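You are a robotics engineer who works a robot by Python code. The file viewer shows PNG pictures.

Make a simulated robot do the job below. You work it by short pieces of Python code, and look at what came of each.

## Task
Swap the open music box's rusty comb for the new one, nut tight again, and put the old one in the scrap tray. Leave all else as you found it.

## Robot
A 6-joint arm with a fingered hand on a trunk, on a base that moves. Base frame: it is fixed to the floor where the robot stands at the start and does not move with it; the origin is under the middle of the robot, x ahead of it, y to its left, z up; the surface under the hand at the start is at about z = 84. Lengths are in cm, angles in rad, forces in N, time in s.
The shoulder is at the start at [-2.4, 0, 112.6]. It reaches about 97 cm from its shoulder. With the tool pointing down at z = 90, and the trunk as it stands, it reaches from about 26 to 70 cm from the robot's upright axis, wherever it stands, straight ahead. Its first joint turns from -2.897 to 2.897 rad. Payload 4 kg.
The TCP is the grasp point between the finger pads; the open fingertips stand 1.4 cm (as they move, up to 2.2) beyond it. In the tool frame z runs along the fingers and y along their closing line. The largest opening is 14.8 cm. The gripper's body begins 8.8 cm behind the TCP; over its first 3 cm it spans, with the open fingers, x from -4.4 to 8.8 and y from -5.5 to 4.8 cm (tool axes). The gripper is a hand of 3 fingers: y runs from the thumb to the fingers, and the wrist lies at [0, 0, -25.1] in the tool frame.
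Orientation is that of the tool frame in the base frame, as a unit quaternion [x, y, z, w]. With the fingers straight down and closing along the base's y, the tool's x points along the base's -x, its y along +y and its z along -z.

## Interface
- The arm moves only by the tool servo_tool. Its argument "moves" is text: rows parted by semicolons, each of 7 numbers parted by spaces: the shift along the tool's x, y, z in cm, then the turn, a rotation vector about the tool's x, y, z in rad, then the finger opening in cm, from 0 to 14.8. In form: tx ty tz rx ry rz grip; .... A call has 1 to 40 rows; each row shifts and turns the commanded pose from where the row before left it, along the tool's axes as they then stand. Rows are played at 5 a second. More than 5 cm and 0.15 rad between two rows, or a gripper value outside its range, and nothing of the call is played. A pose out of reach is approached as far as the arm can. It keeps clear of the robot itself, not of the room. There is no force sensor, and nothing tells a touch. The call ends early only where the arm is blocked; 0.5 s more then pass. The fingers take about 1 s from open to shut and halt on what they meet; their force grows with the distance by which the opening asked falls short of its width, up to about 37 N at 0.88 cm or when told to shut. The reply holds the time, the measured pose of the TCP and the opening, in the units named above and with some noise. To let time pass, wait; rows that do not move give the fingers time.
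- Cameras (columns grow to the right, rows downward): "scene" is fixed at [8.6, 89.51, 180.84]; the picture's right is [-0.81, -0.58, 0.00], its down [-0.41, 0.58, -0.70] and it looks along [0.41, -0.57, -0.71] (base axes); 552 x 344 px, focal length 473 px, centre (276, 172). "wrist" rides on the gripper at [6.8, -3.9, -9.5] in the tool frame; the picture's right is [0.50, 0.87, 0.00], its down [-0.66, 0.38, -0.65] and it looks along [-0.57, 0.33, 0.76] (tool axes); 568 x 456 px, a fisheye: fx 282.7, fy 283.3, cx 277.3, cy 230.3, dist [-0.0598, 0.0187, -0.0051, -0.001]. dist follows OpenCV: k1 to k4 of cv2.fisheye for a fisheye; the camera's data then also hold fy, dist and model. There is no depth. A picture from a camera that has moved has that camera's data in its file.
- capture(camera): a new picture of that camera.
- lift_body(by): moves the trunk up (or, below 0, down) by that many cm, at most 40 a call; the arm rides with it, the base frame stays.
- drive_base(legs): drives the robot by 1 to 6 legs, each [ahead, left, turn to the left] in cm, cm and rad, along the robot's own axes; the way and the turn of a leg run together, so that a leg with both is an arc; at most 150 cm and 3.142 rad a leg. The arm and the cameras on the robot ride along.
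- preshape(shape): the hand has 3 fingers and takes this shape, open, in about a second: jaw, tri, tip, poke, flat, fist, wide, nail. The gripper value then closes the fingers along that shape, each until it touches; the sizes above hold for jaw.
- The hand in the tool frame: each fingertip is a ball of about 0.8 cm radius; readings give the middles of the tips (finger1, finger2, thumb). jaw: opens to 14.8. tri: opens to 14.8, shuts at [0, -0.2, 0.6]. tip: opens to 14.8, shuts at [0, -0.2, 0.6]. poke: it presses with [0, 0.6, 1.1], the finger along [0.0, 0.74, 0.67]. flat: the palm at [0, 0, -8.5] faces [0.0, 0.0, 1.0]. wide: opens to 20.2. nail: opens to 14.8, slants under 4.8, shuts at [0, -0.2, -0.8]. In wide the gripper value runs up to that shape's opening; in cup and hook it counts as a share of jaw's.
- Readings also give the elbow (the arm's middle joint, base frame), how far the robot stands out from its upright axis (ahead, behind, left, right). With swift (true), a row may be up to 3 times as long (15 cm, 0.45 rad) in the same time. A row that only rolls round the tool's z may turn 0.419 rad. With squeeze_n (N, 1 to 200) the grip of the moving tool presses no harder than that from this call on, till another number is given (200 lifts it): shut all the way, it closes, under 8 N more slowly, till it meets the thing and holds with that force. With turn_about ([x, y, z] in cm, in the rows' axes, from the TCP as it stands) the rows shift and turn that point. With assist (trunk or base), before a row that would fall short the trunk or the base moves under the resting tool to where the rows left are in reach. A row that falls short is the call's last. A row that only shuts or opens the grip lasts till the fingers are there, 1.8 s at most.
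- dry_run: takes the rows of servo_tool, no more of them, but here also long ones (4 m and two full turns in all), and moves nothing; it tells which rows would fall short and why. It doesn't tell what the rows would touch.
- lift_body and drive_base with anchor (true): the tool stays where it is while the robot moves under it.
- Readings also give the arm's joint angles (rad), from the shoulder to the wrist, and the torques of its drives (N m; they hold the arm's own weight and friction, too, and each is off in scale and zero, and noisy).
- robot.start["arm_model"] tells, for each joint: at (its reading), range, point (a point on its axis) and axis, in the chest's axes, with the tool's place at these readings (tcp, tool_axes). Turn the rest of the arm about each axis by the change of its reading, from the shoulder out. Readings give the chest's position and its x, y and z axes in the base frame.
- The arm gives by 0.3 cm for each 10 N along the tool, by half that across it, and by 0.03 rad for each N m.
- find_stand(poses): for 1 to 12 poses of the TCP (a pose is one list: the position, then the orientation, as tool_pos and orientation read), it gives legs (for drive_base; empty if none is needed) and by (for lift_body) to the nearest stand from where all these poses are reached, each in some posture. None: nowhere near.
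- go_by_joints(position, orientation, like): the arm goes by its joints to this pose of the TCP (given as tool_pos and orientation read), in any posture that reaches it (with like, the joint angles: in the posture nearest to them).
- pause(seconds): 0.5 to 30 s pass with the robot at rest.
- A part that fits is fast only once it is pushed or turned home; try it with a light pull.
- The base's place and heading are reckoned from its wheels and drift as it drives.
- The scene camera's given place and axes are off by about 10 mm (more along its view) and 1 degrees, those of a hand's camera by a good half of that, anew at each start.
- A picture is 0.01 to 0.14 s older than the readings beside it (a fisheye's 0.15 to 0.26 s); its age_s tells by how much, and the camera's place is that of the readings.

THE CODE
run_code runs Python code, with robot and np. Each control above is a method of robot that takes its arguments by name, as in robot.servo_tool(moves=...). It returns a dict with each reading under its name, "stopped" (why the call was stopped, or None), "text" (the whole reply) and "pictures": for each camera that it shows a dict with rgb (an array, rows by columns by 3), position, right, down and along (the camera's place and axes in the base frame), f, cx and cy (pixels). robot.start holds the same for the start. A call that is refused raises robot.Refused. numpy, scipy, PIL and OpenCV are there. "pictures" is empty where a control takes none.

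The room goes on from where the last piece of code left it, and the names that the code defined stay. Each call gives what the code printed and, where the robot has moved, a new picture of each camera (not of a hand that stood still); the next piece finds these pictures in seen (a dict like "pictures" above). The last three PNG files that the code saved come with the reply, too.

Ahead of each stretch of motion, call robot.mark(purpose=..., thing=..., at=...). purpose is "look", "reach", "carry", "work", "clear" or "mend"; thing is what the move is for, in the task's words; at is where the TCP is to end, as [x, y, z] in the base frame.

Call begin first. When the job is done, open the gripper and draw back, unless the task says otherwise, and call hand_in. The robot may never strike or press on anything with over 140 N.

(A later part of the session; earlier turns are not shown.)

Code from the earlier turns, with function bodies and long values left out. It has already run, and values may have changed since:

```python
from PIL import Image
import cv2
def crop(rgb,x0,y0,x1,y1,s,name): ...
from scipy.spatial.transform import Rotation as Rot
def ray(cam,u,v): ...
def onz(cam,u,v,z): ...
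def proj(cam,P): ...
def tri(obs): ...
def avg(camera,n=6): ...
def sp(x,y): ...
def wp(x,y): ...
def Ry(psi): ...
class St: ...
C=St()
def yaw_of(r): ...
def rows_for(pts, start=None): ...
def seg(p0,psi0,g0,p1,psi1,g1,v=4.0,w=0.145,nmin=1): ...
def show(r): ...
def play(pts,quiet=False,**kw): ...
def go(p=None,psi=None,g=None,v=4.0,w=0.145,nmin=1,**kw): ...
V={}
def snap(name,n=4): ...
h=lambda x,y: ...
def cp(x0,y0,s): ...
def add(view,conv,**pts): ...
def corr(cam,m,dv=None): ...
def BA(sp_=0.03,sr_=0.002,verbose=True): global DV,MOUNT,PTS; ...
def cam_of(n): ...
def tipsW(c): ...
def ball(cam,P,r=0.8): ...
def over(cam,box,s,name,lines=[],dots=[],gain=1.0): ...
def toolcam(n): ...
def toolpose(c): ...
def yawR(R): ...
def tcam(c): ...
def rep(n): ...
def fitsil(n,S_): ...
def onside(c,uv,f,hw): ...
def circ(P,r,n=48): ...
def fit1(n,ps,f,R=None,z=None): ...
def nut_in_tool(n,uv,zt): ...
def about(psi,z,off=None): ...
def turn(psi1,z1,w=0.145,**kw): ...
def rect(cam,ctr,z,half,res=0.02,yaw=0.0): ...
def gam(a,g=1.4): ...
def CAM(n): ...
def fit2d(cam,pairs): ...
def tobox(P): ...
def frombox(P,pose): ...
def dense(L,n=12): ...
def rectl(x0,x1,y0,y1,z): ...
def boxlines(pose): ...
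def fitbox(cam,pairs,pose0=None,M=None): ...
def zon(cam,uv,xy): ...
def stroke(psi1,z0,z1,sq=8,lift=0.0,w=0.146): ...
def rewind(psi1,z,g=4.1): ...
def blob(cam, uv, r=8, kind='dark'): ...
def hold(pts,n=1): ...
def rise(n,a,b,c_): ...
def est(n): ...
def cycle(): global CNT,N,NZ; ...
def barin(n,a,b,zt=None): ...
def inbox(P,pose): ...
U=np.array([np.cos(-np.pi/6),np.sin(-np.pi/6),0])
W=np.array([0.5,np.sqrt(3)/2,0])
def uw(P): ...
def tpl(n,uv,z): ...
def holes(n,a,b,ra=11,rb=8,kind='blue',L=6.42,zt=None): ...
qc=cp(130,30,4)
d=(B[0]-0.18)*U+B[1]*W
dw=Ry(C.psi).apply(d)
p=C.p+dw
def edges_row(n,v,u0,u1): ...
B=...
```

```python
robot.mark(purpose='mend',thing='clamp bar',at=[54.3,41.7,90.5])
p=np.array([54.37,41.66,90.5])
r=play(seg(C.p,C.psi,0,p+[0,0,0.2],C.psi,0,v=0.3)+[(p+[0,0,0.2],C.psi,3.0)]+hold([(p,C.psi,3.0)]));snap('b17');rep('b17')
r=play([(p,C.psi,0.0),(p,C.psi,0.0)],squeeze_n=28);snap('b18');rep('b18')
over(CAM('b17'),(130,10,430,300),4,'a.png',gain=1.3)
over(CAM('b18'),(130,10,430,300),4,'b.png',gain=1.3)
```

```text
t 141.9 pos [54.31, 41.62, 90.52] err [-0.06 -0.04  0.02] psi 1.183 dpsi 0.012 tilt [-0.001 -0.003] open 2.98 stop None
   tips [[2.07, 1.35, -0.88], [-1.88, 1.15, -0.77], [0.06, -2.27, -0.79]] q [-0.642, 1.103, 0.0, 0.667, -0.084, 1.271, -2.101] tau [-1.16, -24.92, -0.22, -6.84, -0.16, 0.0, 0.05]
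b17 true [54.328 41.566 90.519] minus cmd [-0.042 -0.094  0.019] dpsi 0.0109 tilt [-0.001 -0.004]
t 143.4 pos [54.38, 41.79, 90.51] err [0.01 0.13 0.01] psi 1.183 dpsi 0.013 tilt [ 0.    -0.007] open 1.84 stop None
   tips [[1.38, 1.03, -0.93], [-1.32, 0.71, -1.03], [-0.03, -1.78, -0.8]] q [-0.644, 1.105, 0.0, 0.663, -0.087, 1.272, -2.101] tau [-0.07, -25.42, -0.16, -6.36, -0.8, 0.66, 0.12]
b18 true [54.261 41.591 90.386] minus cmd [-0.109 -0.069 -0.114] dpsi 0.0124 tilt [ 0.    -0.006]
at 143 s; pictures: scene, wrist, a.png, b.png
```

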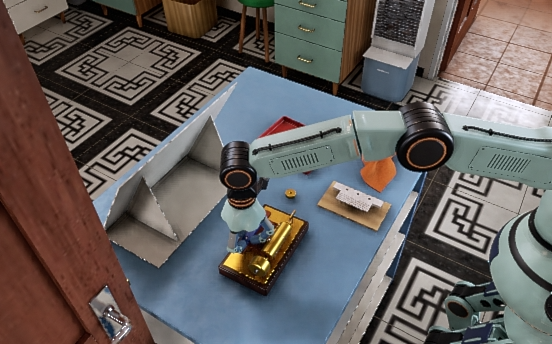

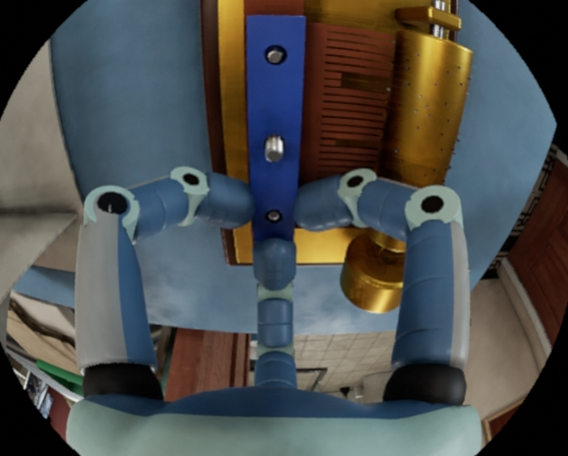

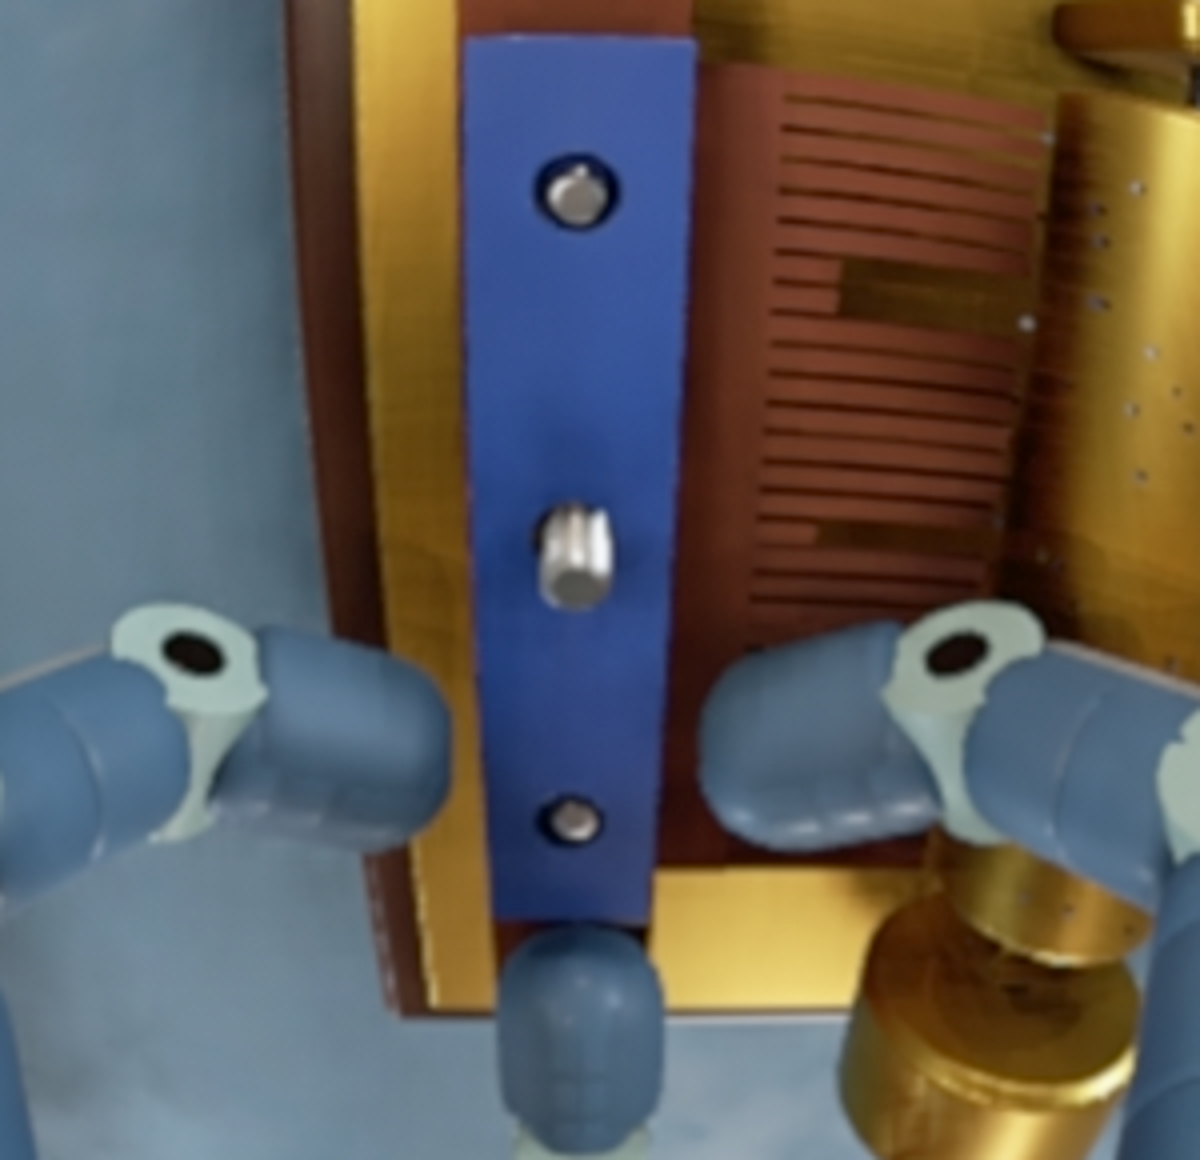

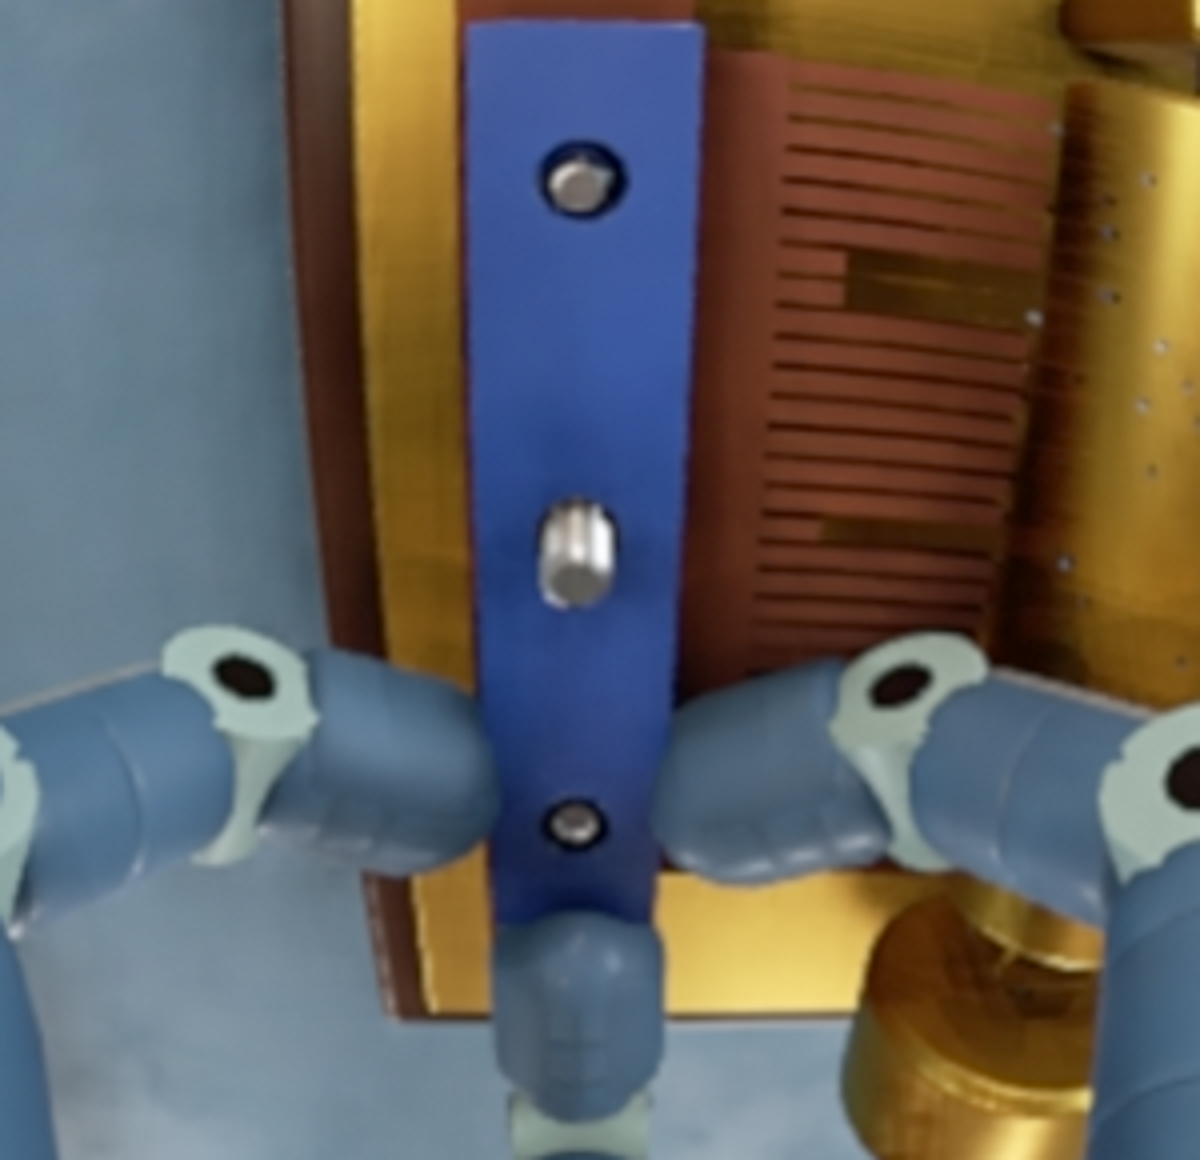

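```python
def lat(r):
    t=r['joint torques'];a=np.arctan2(r['tool_pos'][1],r['tool_pos'][0]+2.4)
    fr=(t[5]-0.08)/0.25;ft=-(t[4]+0.17)/0.24
    return np.array([fr*np.cos(a)-ft*np.sin(a),fr*np.sin(a)+ft*np.cos(a)])
print(lat(r))
def barprof(n):
    o=[]
    for v in [40,90,120,165]:
        a,b=edges_row(n,v,247,299);A,B=uw(tpl(n,(a,v),0)),uw(tpl(n,(b,v),0));z0=tcam(V[n])['position'][2]
        z=z0+(0-z0)*1.8/(B[1]-A[1]);P=uw(tpl(n,((a+b)/2,v),z));o.append((P[0],P[1],z))
    o=np.array(o);k=np.polyfit(o[:,0],o[:,2],1);print(n,'slope %.3f z(u=1) %.2f'%(k[0],np.polyval(k,1)),'w',o[:,1])
robot.mark(purpose='carry',thing='clamp bar',at=[38,35,84.2])
p=C.p+[0.0,0.2,0.05]
r=play(hold([(p,C.psi,0)]+seg(p,C.psi,0,p+[0,0,0.7],C.psi,0,v=0.2)));snap('b19');rep('b19');print(lat(r))
for n in ['b17','b18','b19']: barprof(n)
over(CAM('b19'),(130,10,430,300),4,'a.png',gain=1.3)
```

```text
[0.312 3.489]
t 144.7 pos [54.26, 42.15, 91.04] err [-0.11  0.29 -0.21] psi 1.183 dpsi 0.012 tilt [-0.002 -0.001] open 1.63 stop None
   tips [[1.18, 0.99, -0.91], [-1.02, 0.6, -1.06], [-0.03, -1.56, -1.0]] q [-0.648, 1.103, 0.0, 0.649, -0.082, 1.286, -2.098] tau [2.59, -27.85, -0.39, -7.63, -1.45, 1.27, -0.01]
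b19 true [54.217 42.175 90.968] minus cmd [-0.153  0.315 -0.282] dpsi 0.0118 tilt [-0.005 -0.001]
[0.636 7.12 ]
b17 slope -0.007 z(u=1) -0.22 w [ 0.002 -0.022 -0.035 -0.056]
b18 slope 0.018 z(u=1) -0.52 w [ 0.035  0.023  0.015 -0.015]
b19 slope 0.039 z(u=1) -0.53 w [ 0.003 -0.    -0.004 -0.01 ]
at 145 s; pictures: scene, wrist, a.png
```

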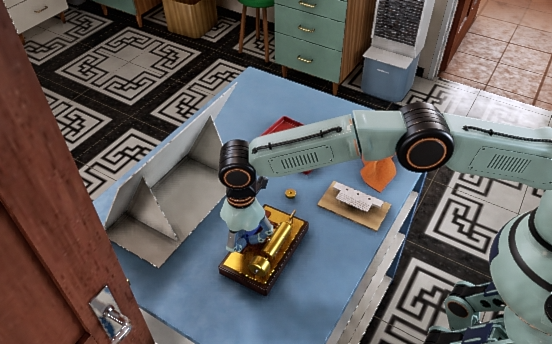

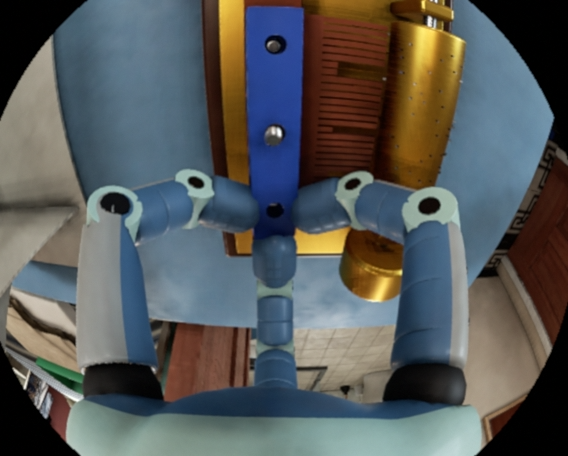

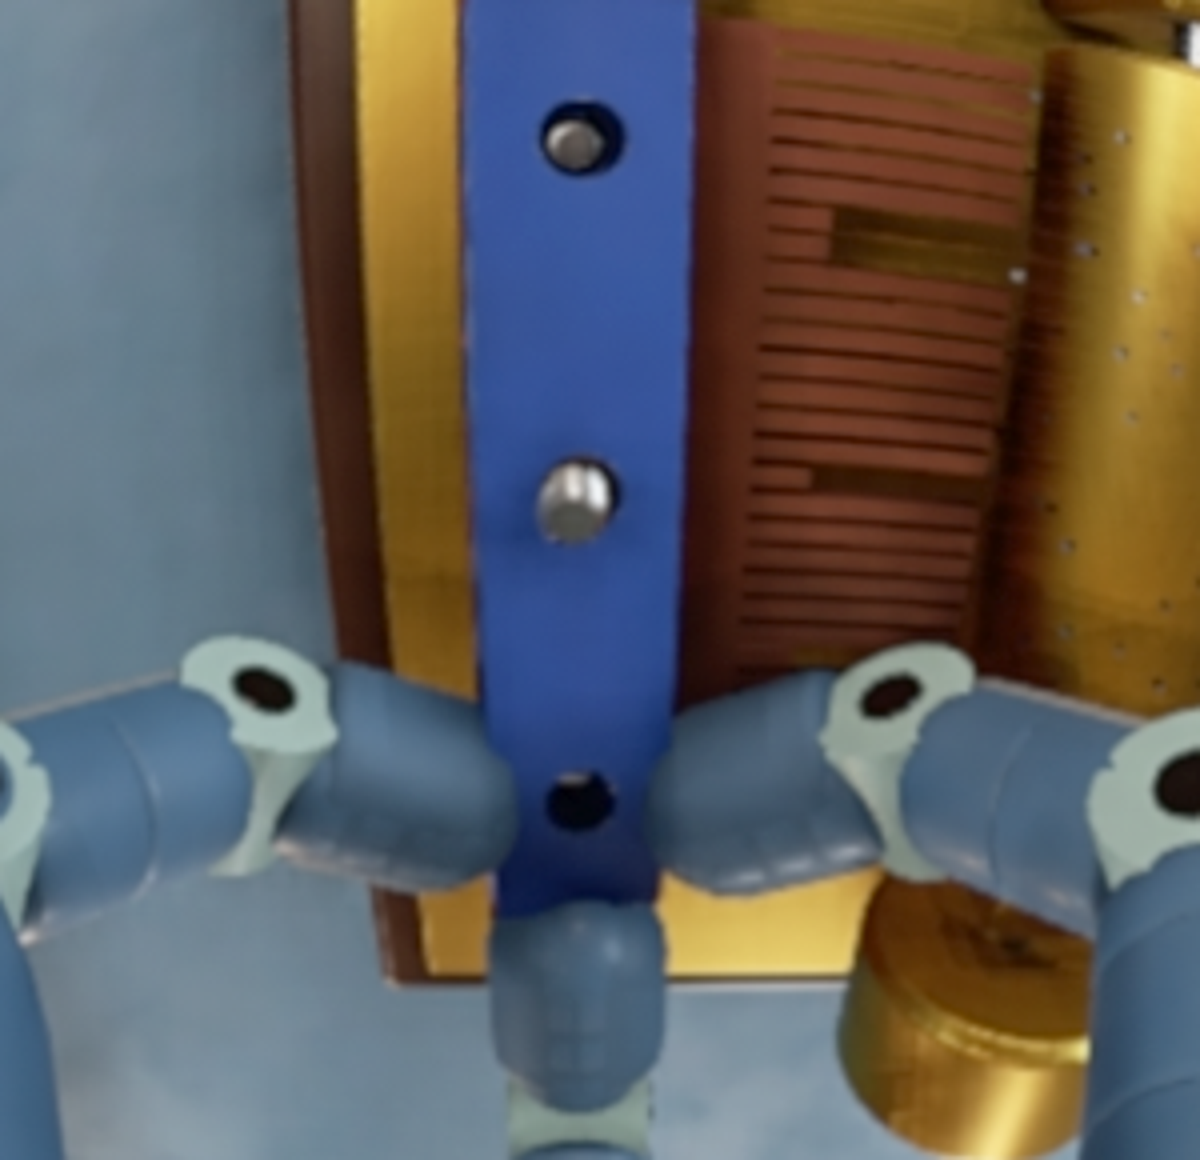

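```python
r=play(hold([(C.p.copy(),C.psi,1.35)]));snap('b20');rep('b20');print(lat(r));barprof('b20')
over(CAM('b20'),(130,0,430,290),4,'a.png',gain=1.3)
```

```text
t 145.6 pos [54.16, 42.1, 91.16] err [-0.21  0.24 -0.09] psi 1.183 dpsi 0.011 tilt [-0.003 -0.002] open 1.66 stop None
   tips [[1.31, 0.84, -0.9], [-0.97, 0.59, -1.02], [-0.01, -1.64, -0.88]] q [-0.648, 1.103, 0.0, 0.649, -0.082, 1.288, -2.098] tau [2.19, -27.66, -0.05, -6.59, -1.49, 0.93, 0.03]
b20 true [54.272 42.044 91.011] minus cmd [-0.098  0.184 -0.239] dpsi 0.0088 tilt [-0.002 -0.002]
[-0.557  6.442]
b20 slope 0.060 z(u=1) -0.52 w [-0.05  -0.057 -0.056 -0.058]
at 146 s; pictures: scene, wrist, a.png
```

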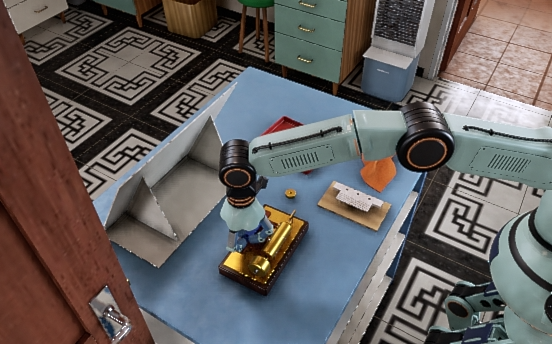

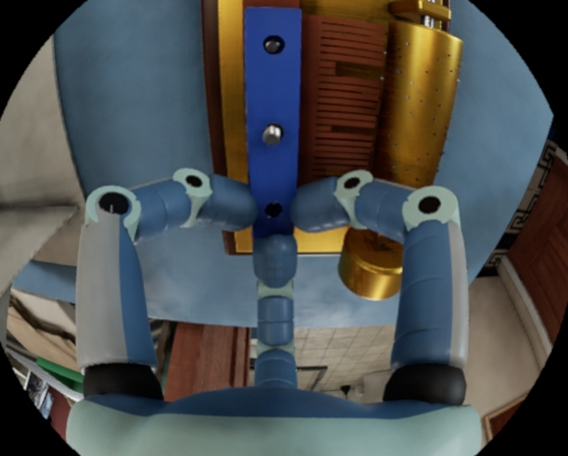

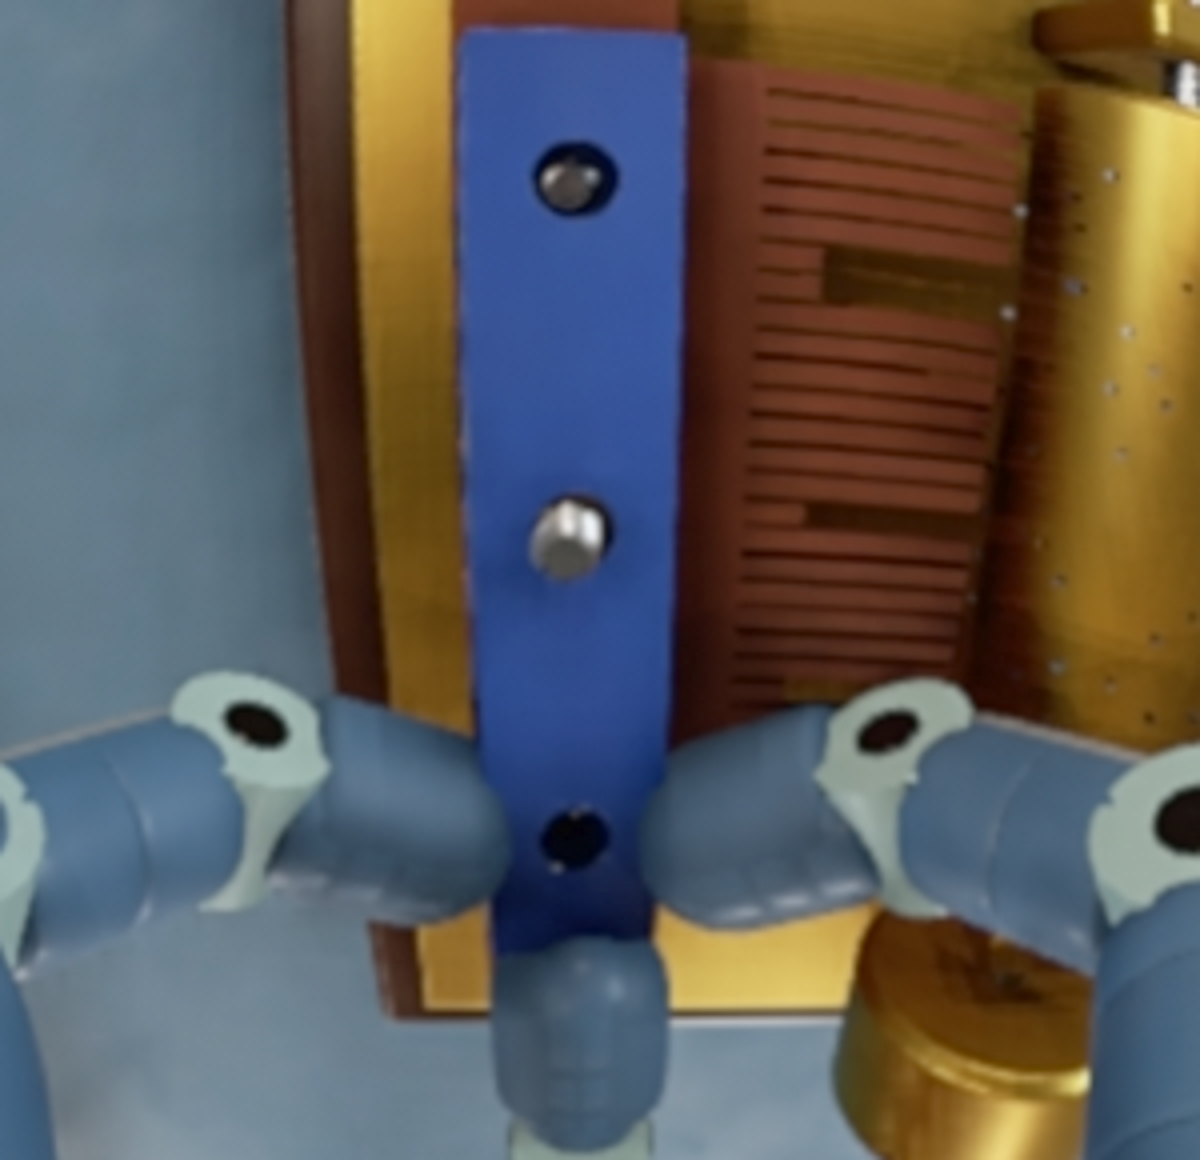

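```python
r=play(hold(seg(C.p,C.psi,1.35,C.p+[-0.05,0.42,0.0],C.psi,1.35,v=0.22)));snap('b21');rep('b21');print(lat(r));barprof('b21')
over(CAM('b21'),(130,0,430,290),4,'a.png',gain=1.3)
```

```text
t 146.9 pos [54.13, 42.28, 91.29] err [-0.19  0.    0.04] psi 1.183 dpsi 0.008 tilt [-0.003 -0.002] open 1.67 stop None
   tips [[1.36, 1.01, -0.88], [-0.95, 0.54, -1.11], [-0.09, -1.67, -0.89]] q [-0.651, 1.114, 0.0, 0.625, -0.084, 1.302, -2.093] tau [-1.59, -27.67, -0.35, -7.8, -0.36, -0.44, -0.06]
b21 true [54.242 42.182 91.237] minus cmd [-0.078 -0.098 -0.013] dpsi 0.0081 tilt [-0.001 -0.002]
[-2.14  -0.612]
b21 slope 0.056 z(u=1) -0.45 w [-0.021 -0.034 -0.048 -0.058]
at 147 s; pictures: scene, wrist, a.png
```

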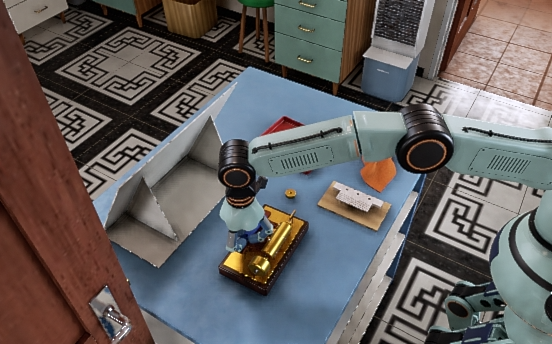

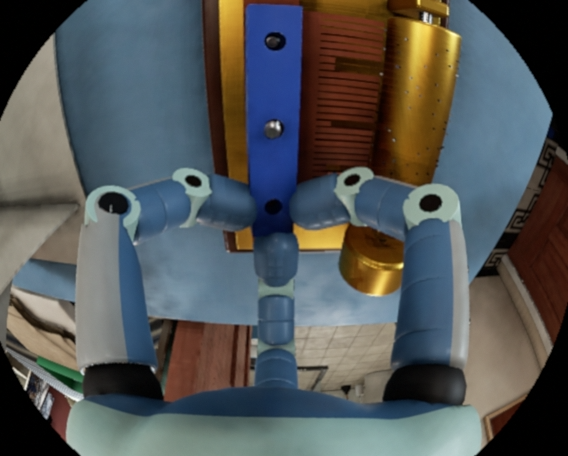

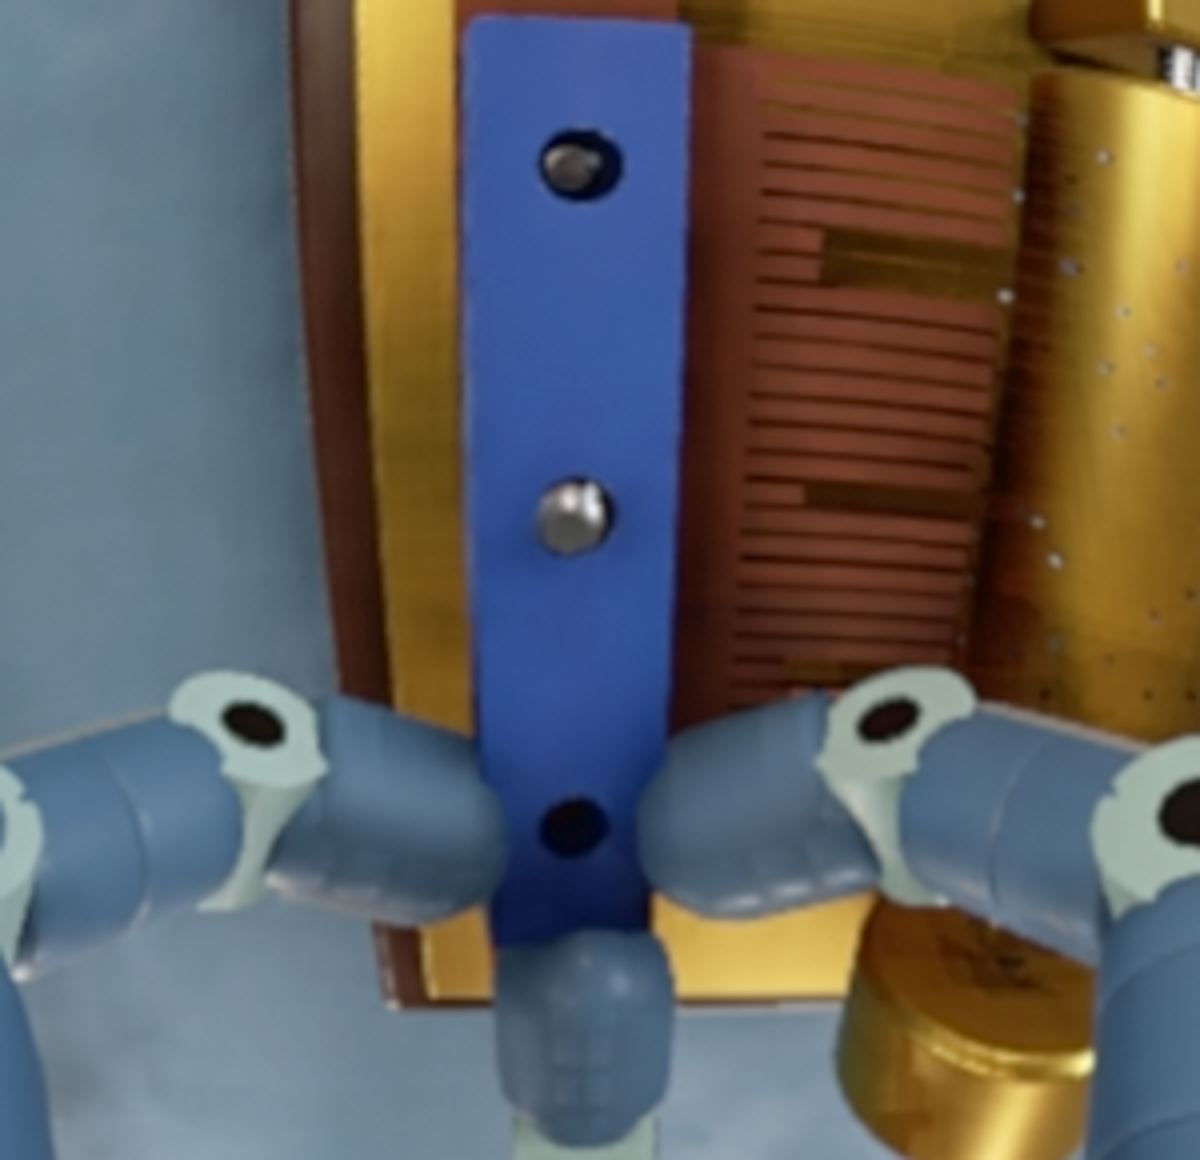

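```python
p=C.p+[-0.12,-0.02,0.0]
r=play(hold(seg(C.p,C.psi,1.35,p+[0,0,0.25],C.psi,1.35,v=0.3)+seg(p+[0,0,0.25],C.psi,1.35,p+[0,0,1.5],C.psi,1.35,v=0.25)));snap('b22');rep('b22');print(lat(r));barprof('b22')
over(CAM('b22'),(130,0,430,290),4,'a.png',gain=1.3)
```

```text
t 148.8 pos [54.22, 42.33, 92.19] err [ 0.02  0.07 -0.56] psi 1.183 dpsi 0.008 tilt [-0.007 -0.   ] open 1.54 stop None
   tips [[1.4, 0.73, -0.8], [-0.92, 0.48, -1.2], [0.01, -1.77, -0.66]] q [-0.651, 1.101, 0.0, 0.62, -0.079, 1.323, -2.096] tau [-1.5, -34.09, 0.15, -11.66, -0.35, -0.62, -0.06]
b22 true [54.088 42.283 92.138] minus cmd [-0.112  0.023 -0.612] dpsi 0.0085 tilt [-0.007 -0.003]
[-2.692 -1.076]
b22 slope 0.125 z(u=1) -0.22 w [-0.056 -0.086 -0.105 -0.139]
at 149 s; pictures: scene, wrist, a.png
```

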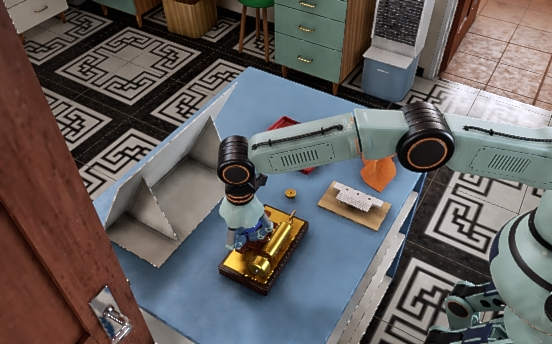

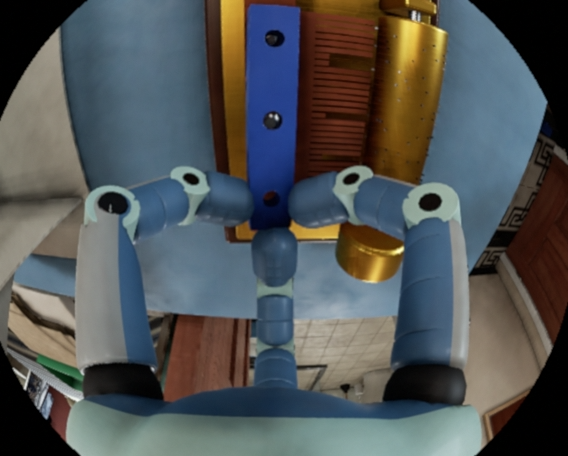

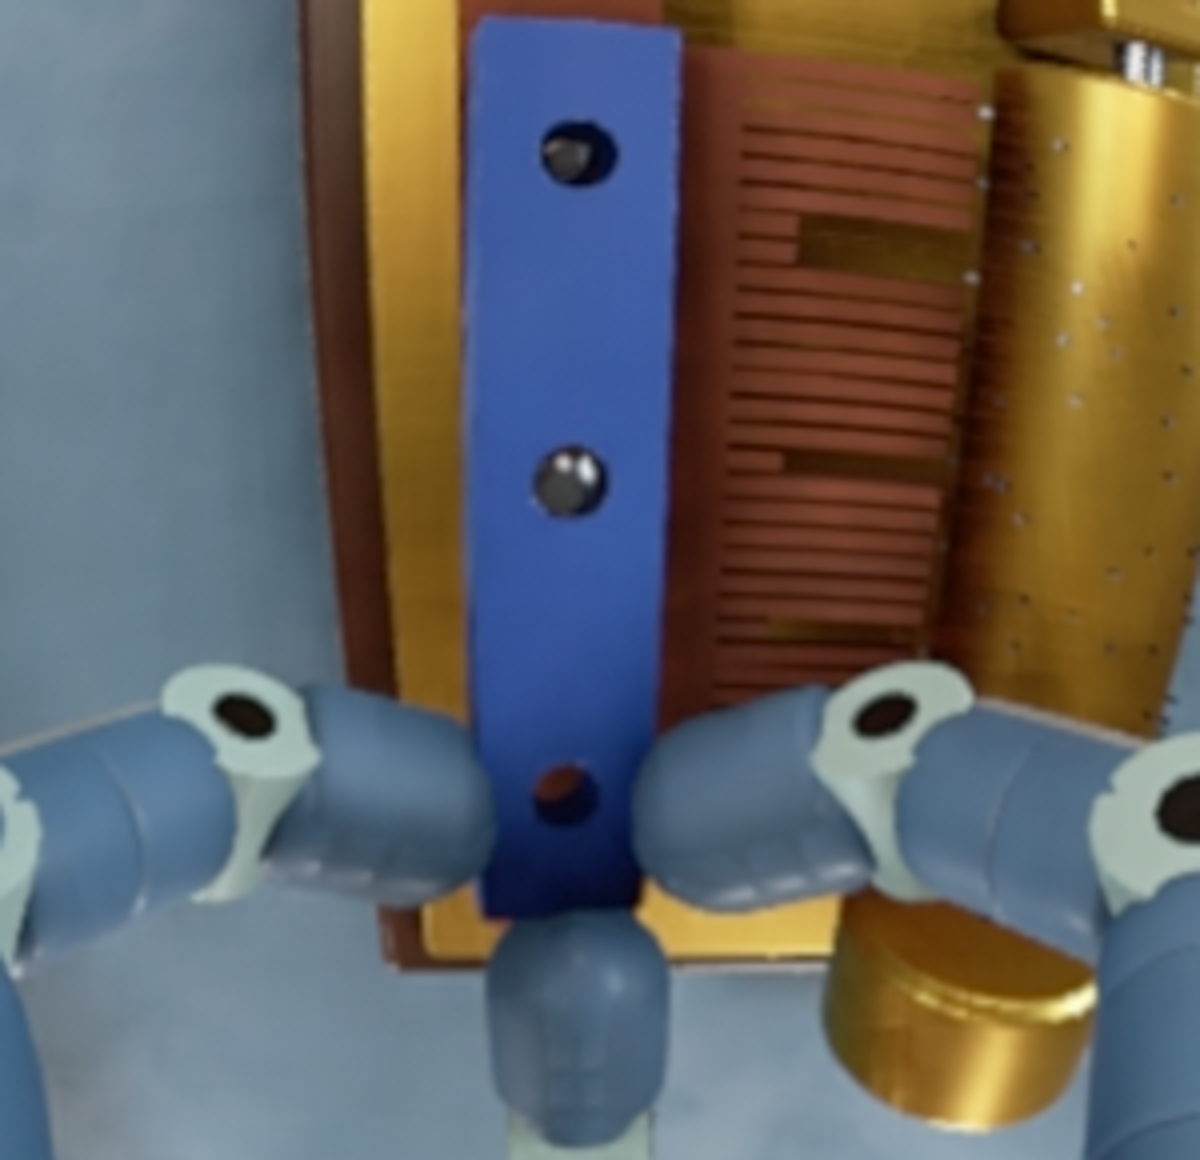

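```python
robot.mark(purpose='mend',thing='clamp bar',at=[54.2,42.3,92.0])
r=play(hold(seg(C.p,C.psi,1.35,C.p+[-0.03,-0.03,-0.75],C.psi,1.35,v=0.3)));snap('b23');rep('b23');print(lat(r));barprof('b23')
ims=[cv2.resize(gam(V[n]['rgb'][0:245,235:315]),None,fx=5,fy=5,interpolation=cv2.INTER_CUBIC) for n in ['b21','b22','b23']]
Image.fromarray(np.hstack(ims)).save('a.png')
sc4=avg('scene');crop(sc4['rgb'],210,190,310,290,9,'b.png')
```

```text
t 150.0 pos [54.09, 42.39, 91.99] err [-0.08  0.16 -0.01] psi 1.183 dpsi 0.012 tilt [0. 0.] open 1.44 stop None
   tips [[1.29, 0.86, -0.74], [-1.03, 0.52, -0.99], [-0.04, -1.72, -0.74]] q [-0.653, 1.1, 0.0, 0.628, -0.084, 1.312, -2.094] tau [-1.74, -25.91, -0.1, -6.93, -0.11, 0.15, 0.02]
b23 true [54.072 42.305 91.993] minus cmd [-0.098  0.075 -0.007] dpsi 0.0103 tilt [-0.    -0.002]
[ 0.374 -0.032]
b23 slope 0.048 z(u=1) -0.22 w [ 0.05  -0.    -0.031 -0.087]
at 150 s; pictures: scene, wrist, a.png, b.png
```

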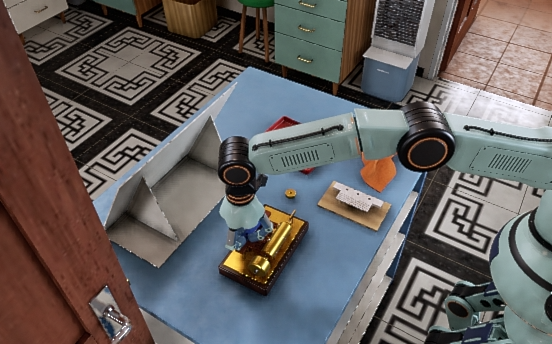

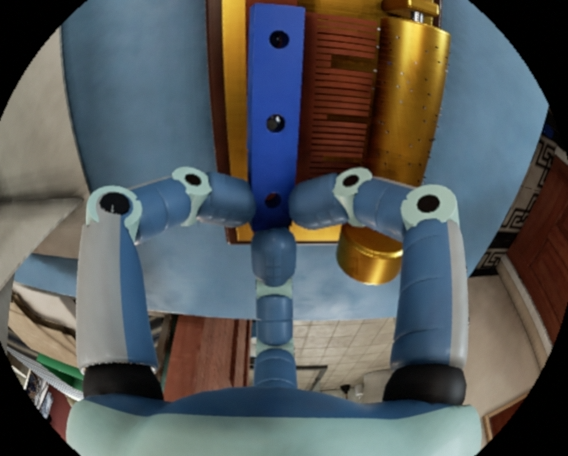

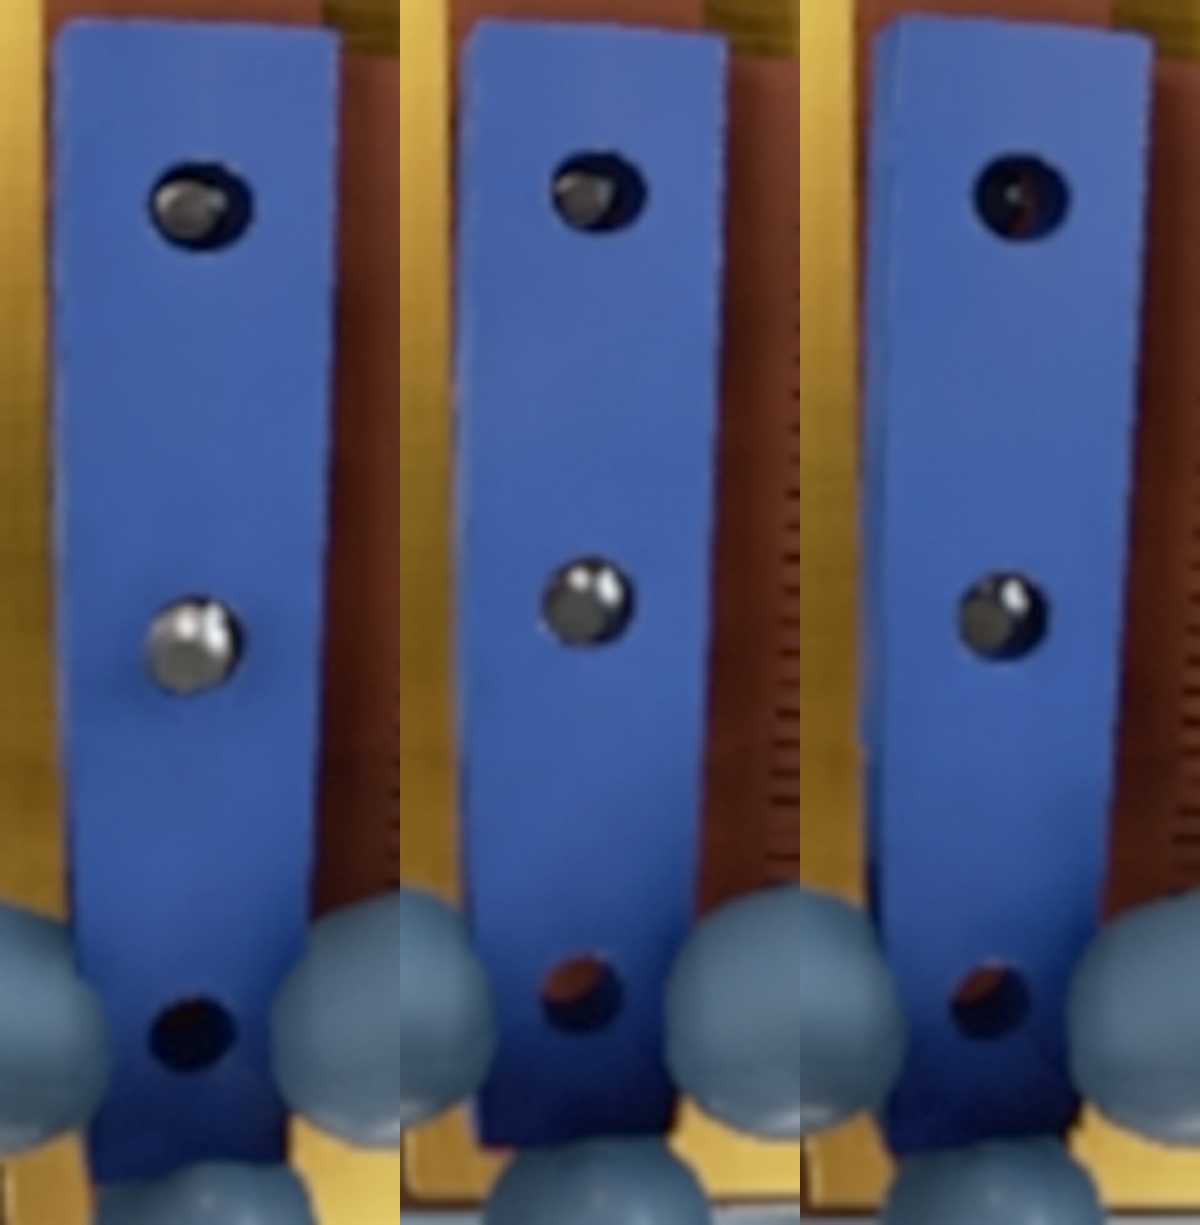

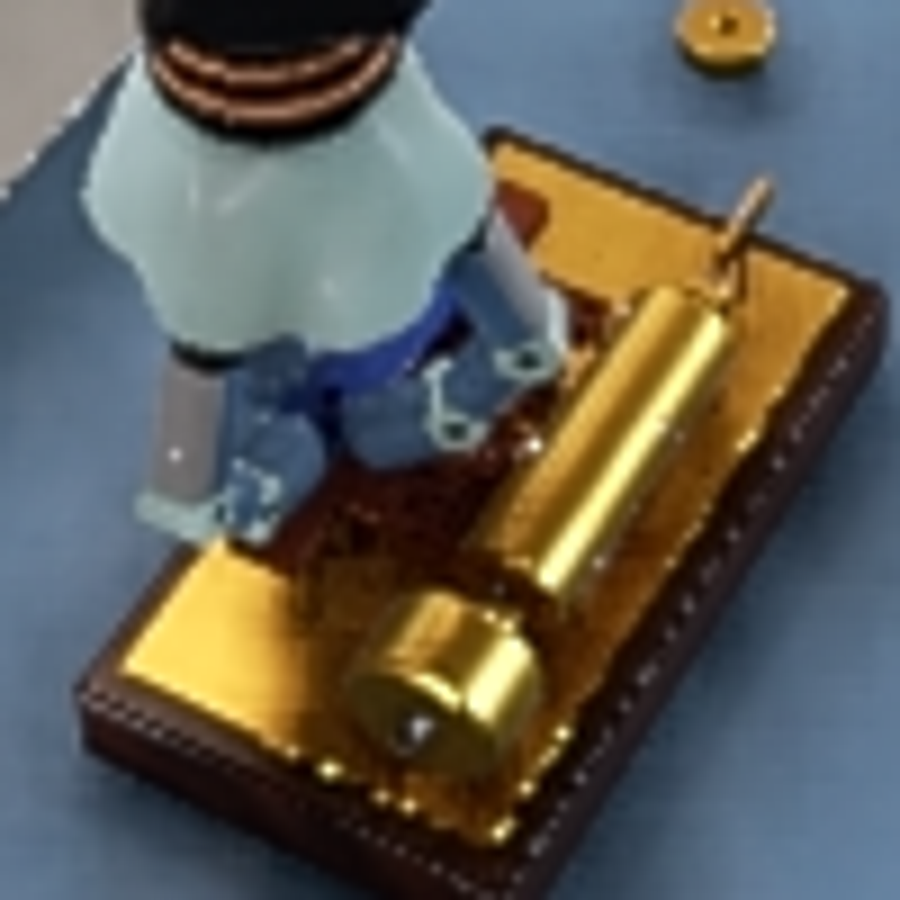

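```python
robot.mark(purpose='mend',thing='clamp bar',at=[54.8,42.3,91.5])
A,B=holes('b23',(279,39),(273,200),13,9)
piv=C.p+Ry(C.psi).apply(((A[0]+B[0])/2)*U+(-0.05)*W);print(piv)
def swing(piv,dpsi,dz,n,g=None):
    p0=C.p.copy();return [(piv*[1,1,0]+Rot.from_euler('z',dpsi*t).apply(p0-piv*[1,1,0])+[0,0,dz*t],C.psi+dpsi*t,C.g if g is None else g) for t in np.arange(1,n+1)/n]
pts=swing(piv,-0.16,0,4)
pts+=seg(pts[-1][0],pts[-1][1],C.g,pts[-1][0]-[0,0,0.55],pts[-1][1],C.g,v=0.2)
r=play(hold(pts));snap('b24');rep('b24');print(lat(r));barprof('b24')
over(CAM('b24'),(130,0,430,290),4,'a.png',gain=1.3)
```

```text
b23 px [278.5  39.1] [271.5 199.4] far [7.345 0.154 0.123] near [ 0.931 -0.119  0.123] ang 0.0425
[54.781 38.137 92.   ]
t 152.0 pos [54.78, 42.35, 91.58] err [-0.05  0.08  0.13] psi 1.023 dpsi 0.011 tilt [-0.003  0.001] open 1.58 stop None
   tips [[1.33, 0.91, -0.77], [-1.03, 0.63, -1.04], [-0.1, -1.68, -0.78]] q [-0.646, 1.138, 0.0, 0.565, -0.08, 1.335, -1.946] tau [-1.63, -24.52, -0.77, -6.72, -0.17, 0.34, 0.02]
b24 true [54.776 42.404 91.5  ] minus cmd [-0.054  0.129  0.05 ] dpsi 0.0117 tilt [-0.002  0.003]
[0.836 0.619]
b24 slope -0.001 z(u=1) -0.52 w [-0.056 -0.082 -0.086 -0.091]
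at 152 s; pictures: scene, wrist, a.png
```

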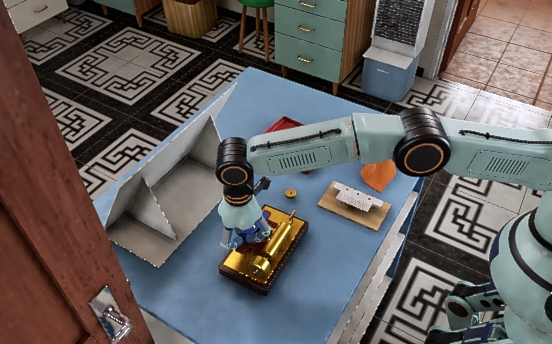

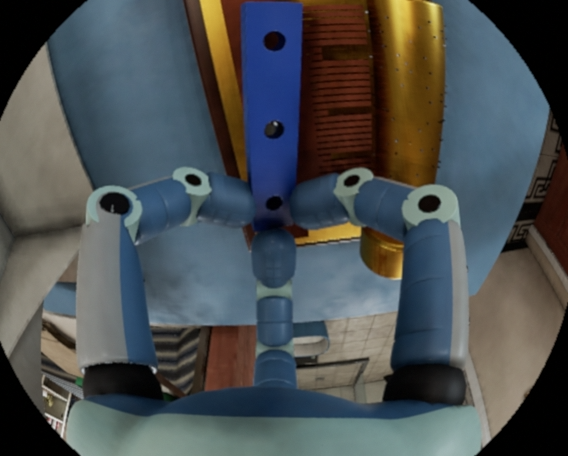

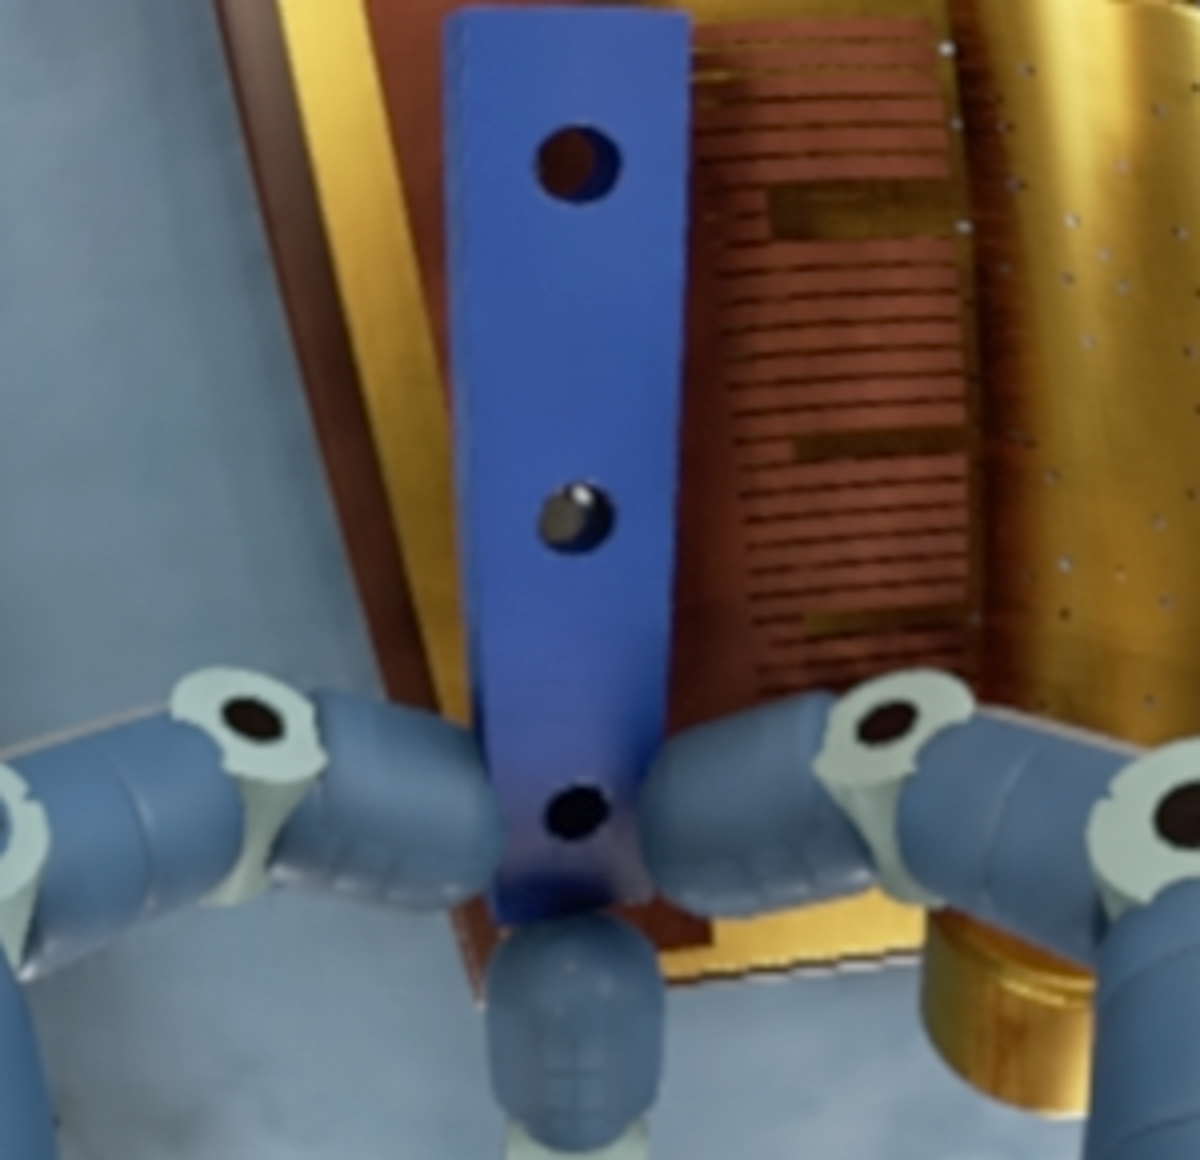

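```python
p=C.p.copy()
r=play(hold([(p,C.psi,2.0),(p,C.psi,2.5),(p,C.psi,3.0),(p,C.psi,3.6)]));snap('b25');rep('b25');print(lat(r));barprof('b25')
over(CAM('b25'),(130,0,430,290),4,'a.png',gain=1.3)
```

```text
t 154.4 pos [54.78, 42.36, 91.53] err [-0.05  0.09  0.08] psi 1.023 dpsi 0.011 tilt [-0.003  0.001] open 3.38 stop None
   tips [[2.27, 1.34, -0.8], [-2.16, 1.34, -0.74], [-0.01, -2.52, -0.8]] q [-0.646, 1.136, 0.0, 0.567, -0.08, 1.332, -1.944] tau [-1.29, -26.14, -0.24, -7.17, -0.22, 0.12, -0.03]
b25 true [54.784 42.416 91.452] minus cmd [-0.046  0.141  0.002] dpsi 0.0114 tilt [-0.001  0.003]
[0.005 0.263]
b25 slope 0.360 z(u=1) -1.06 w [-0.186 -0.22  -0.213 -0.173]
at 154 s; pictures: scene, wrist, a.png
```

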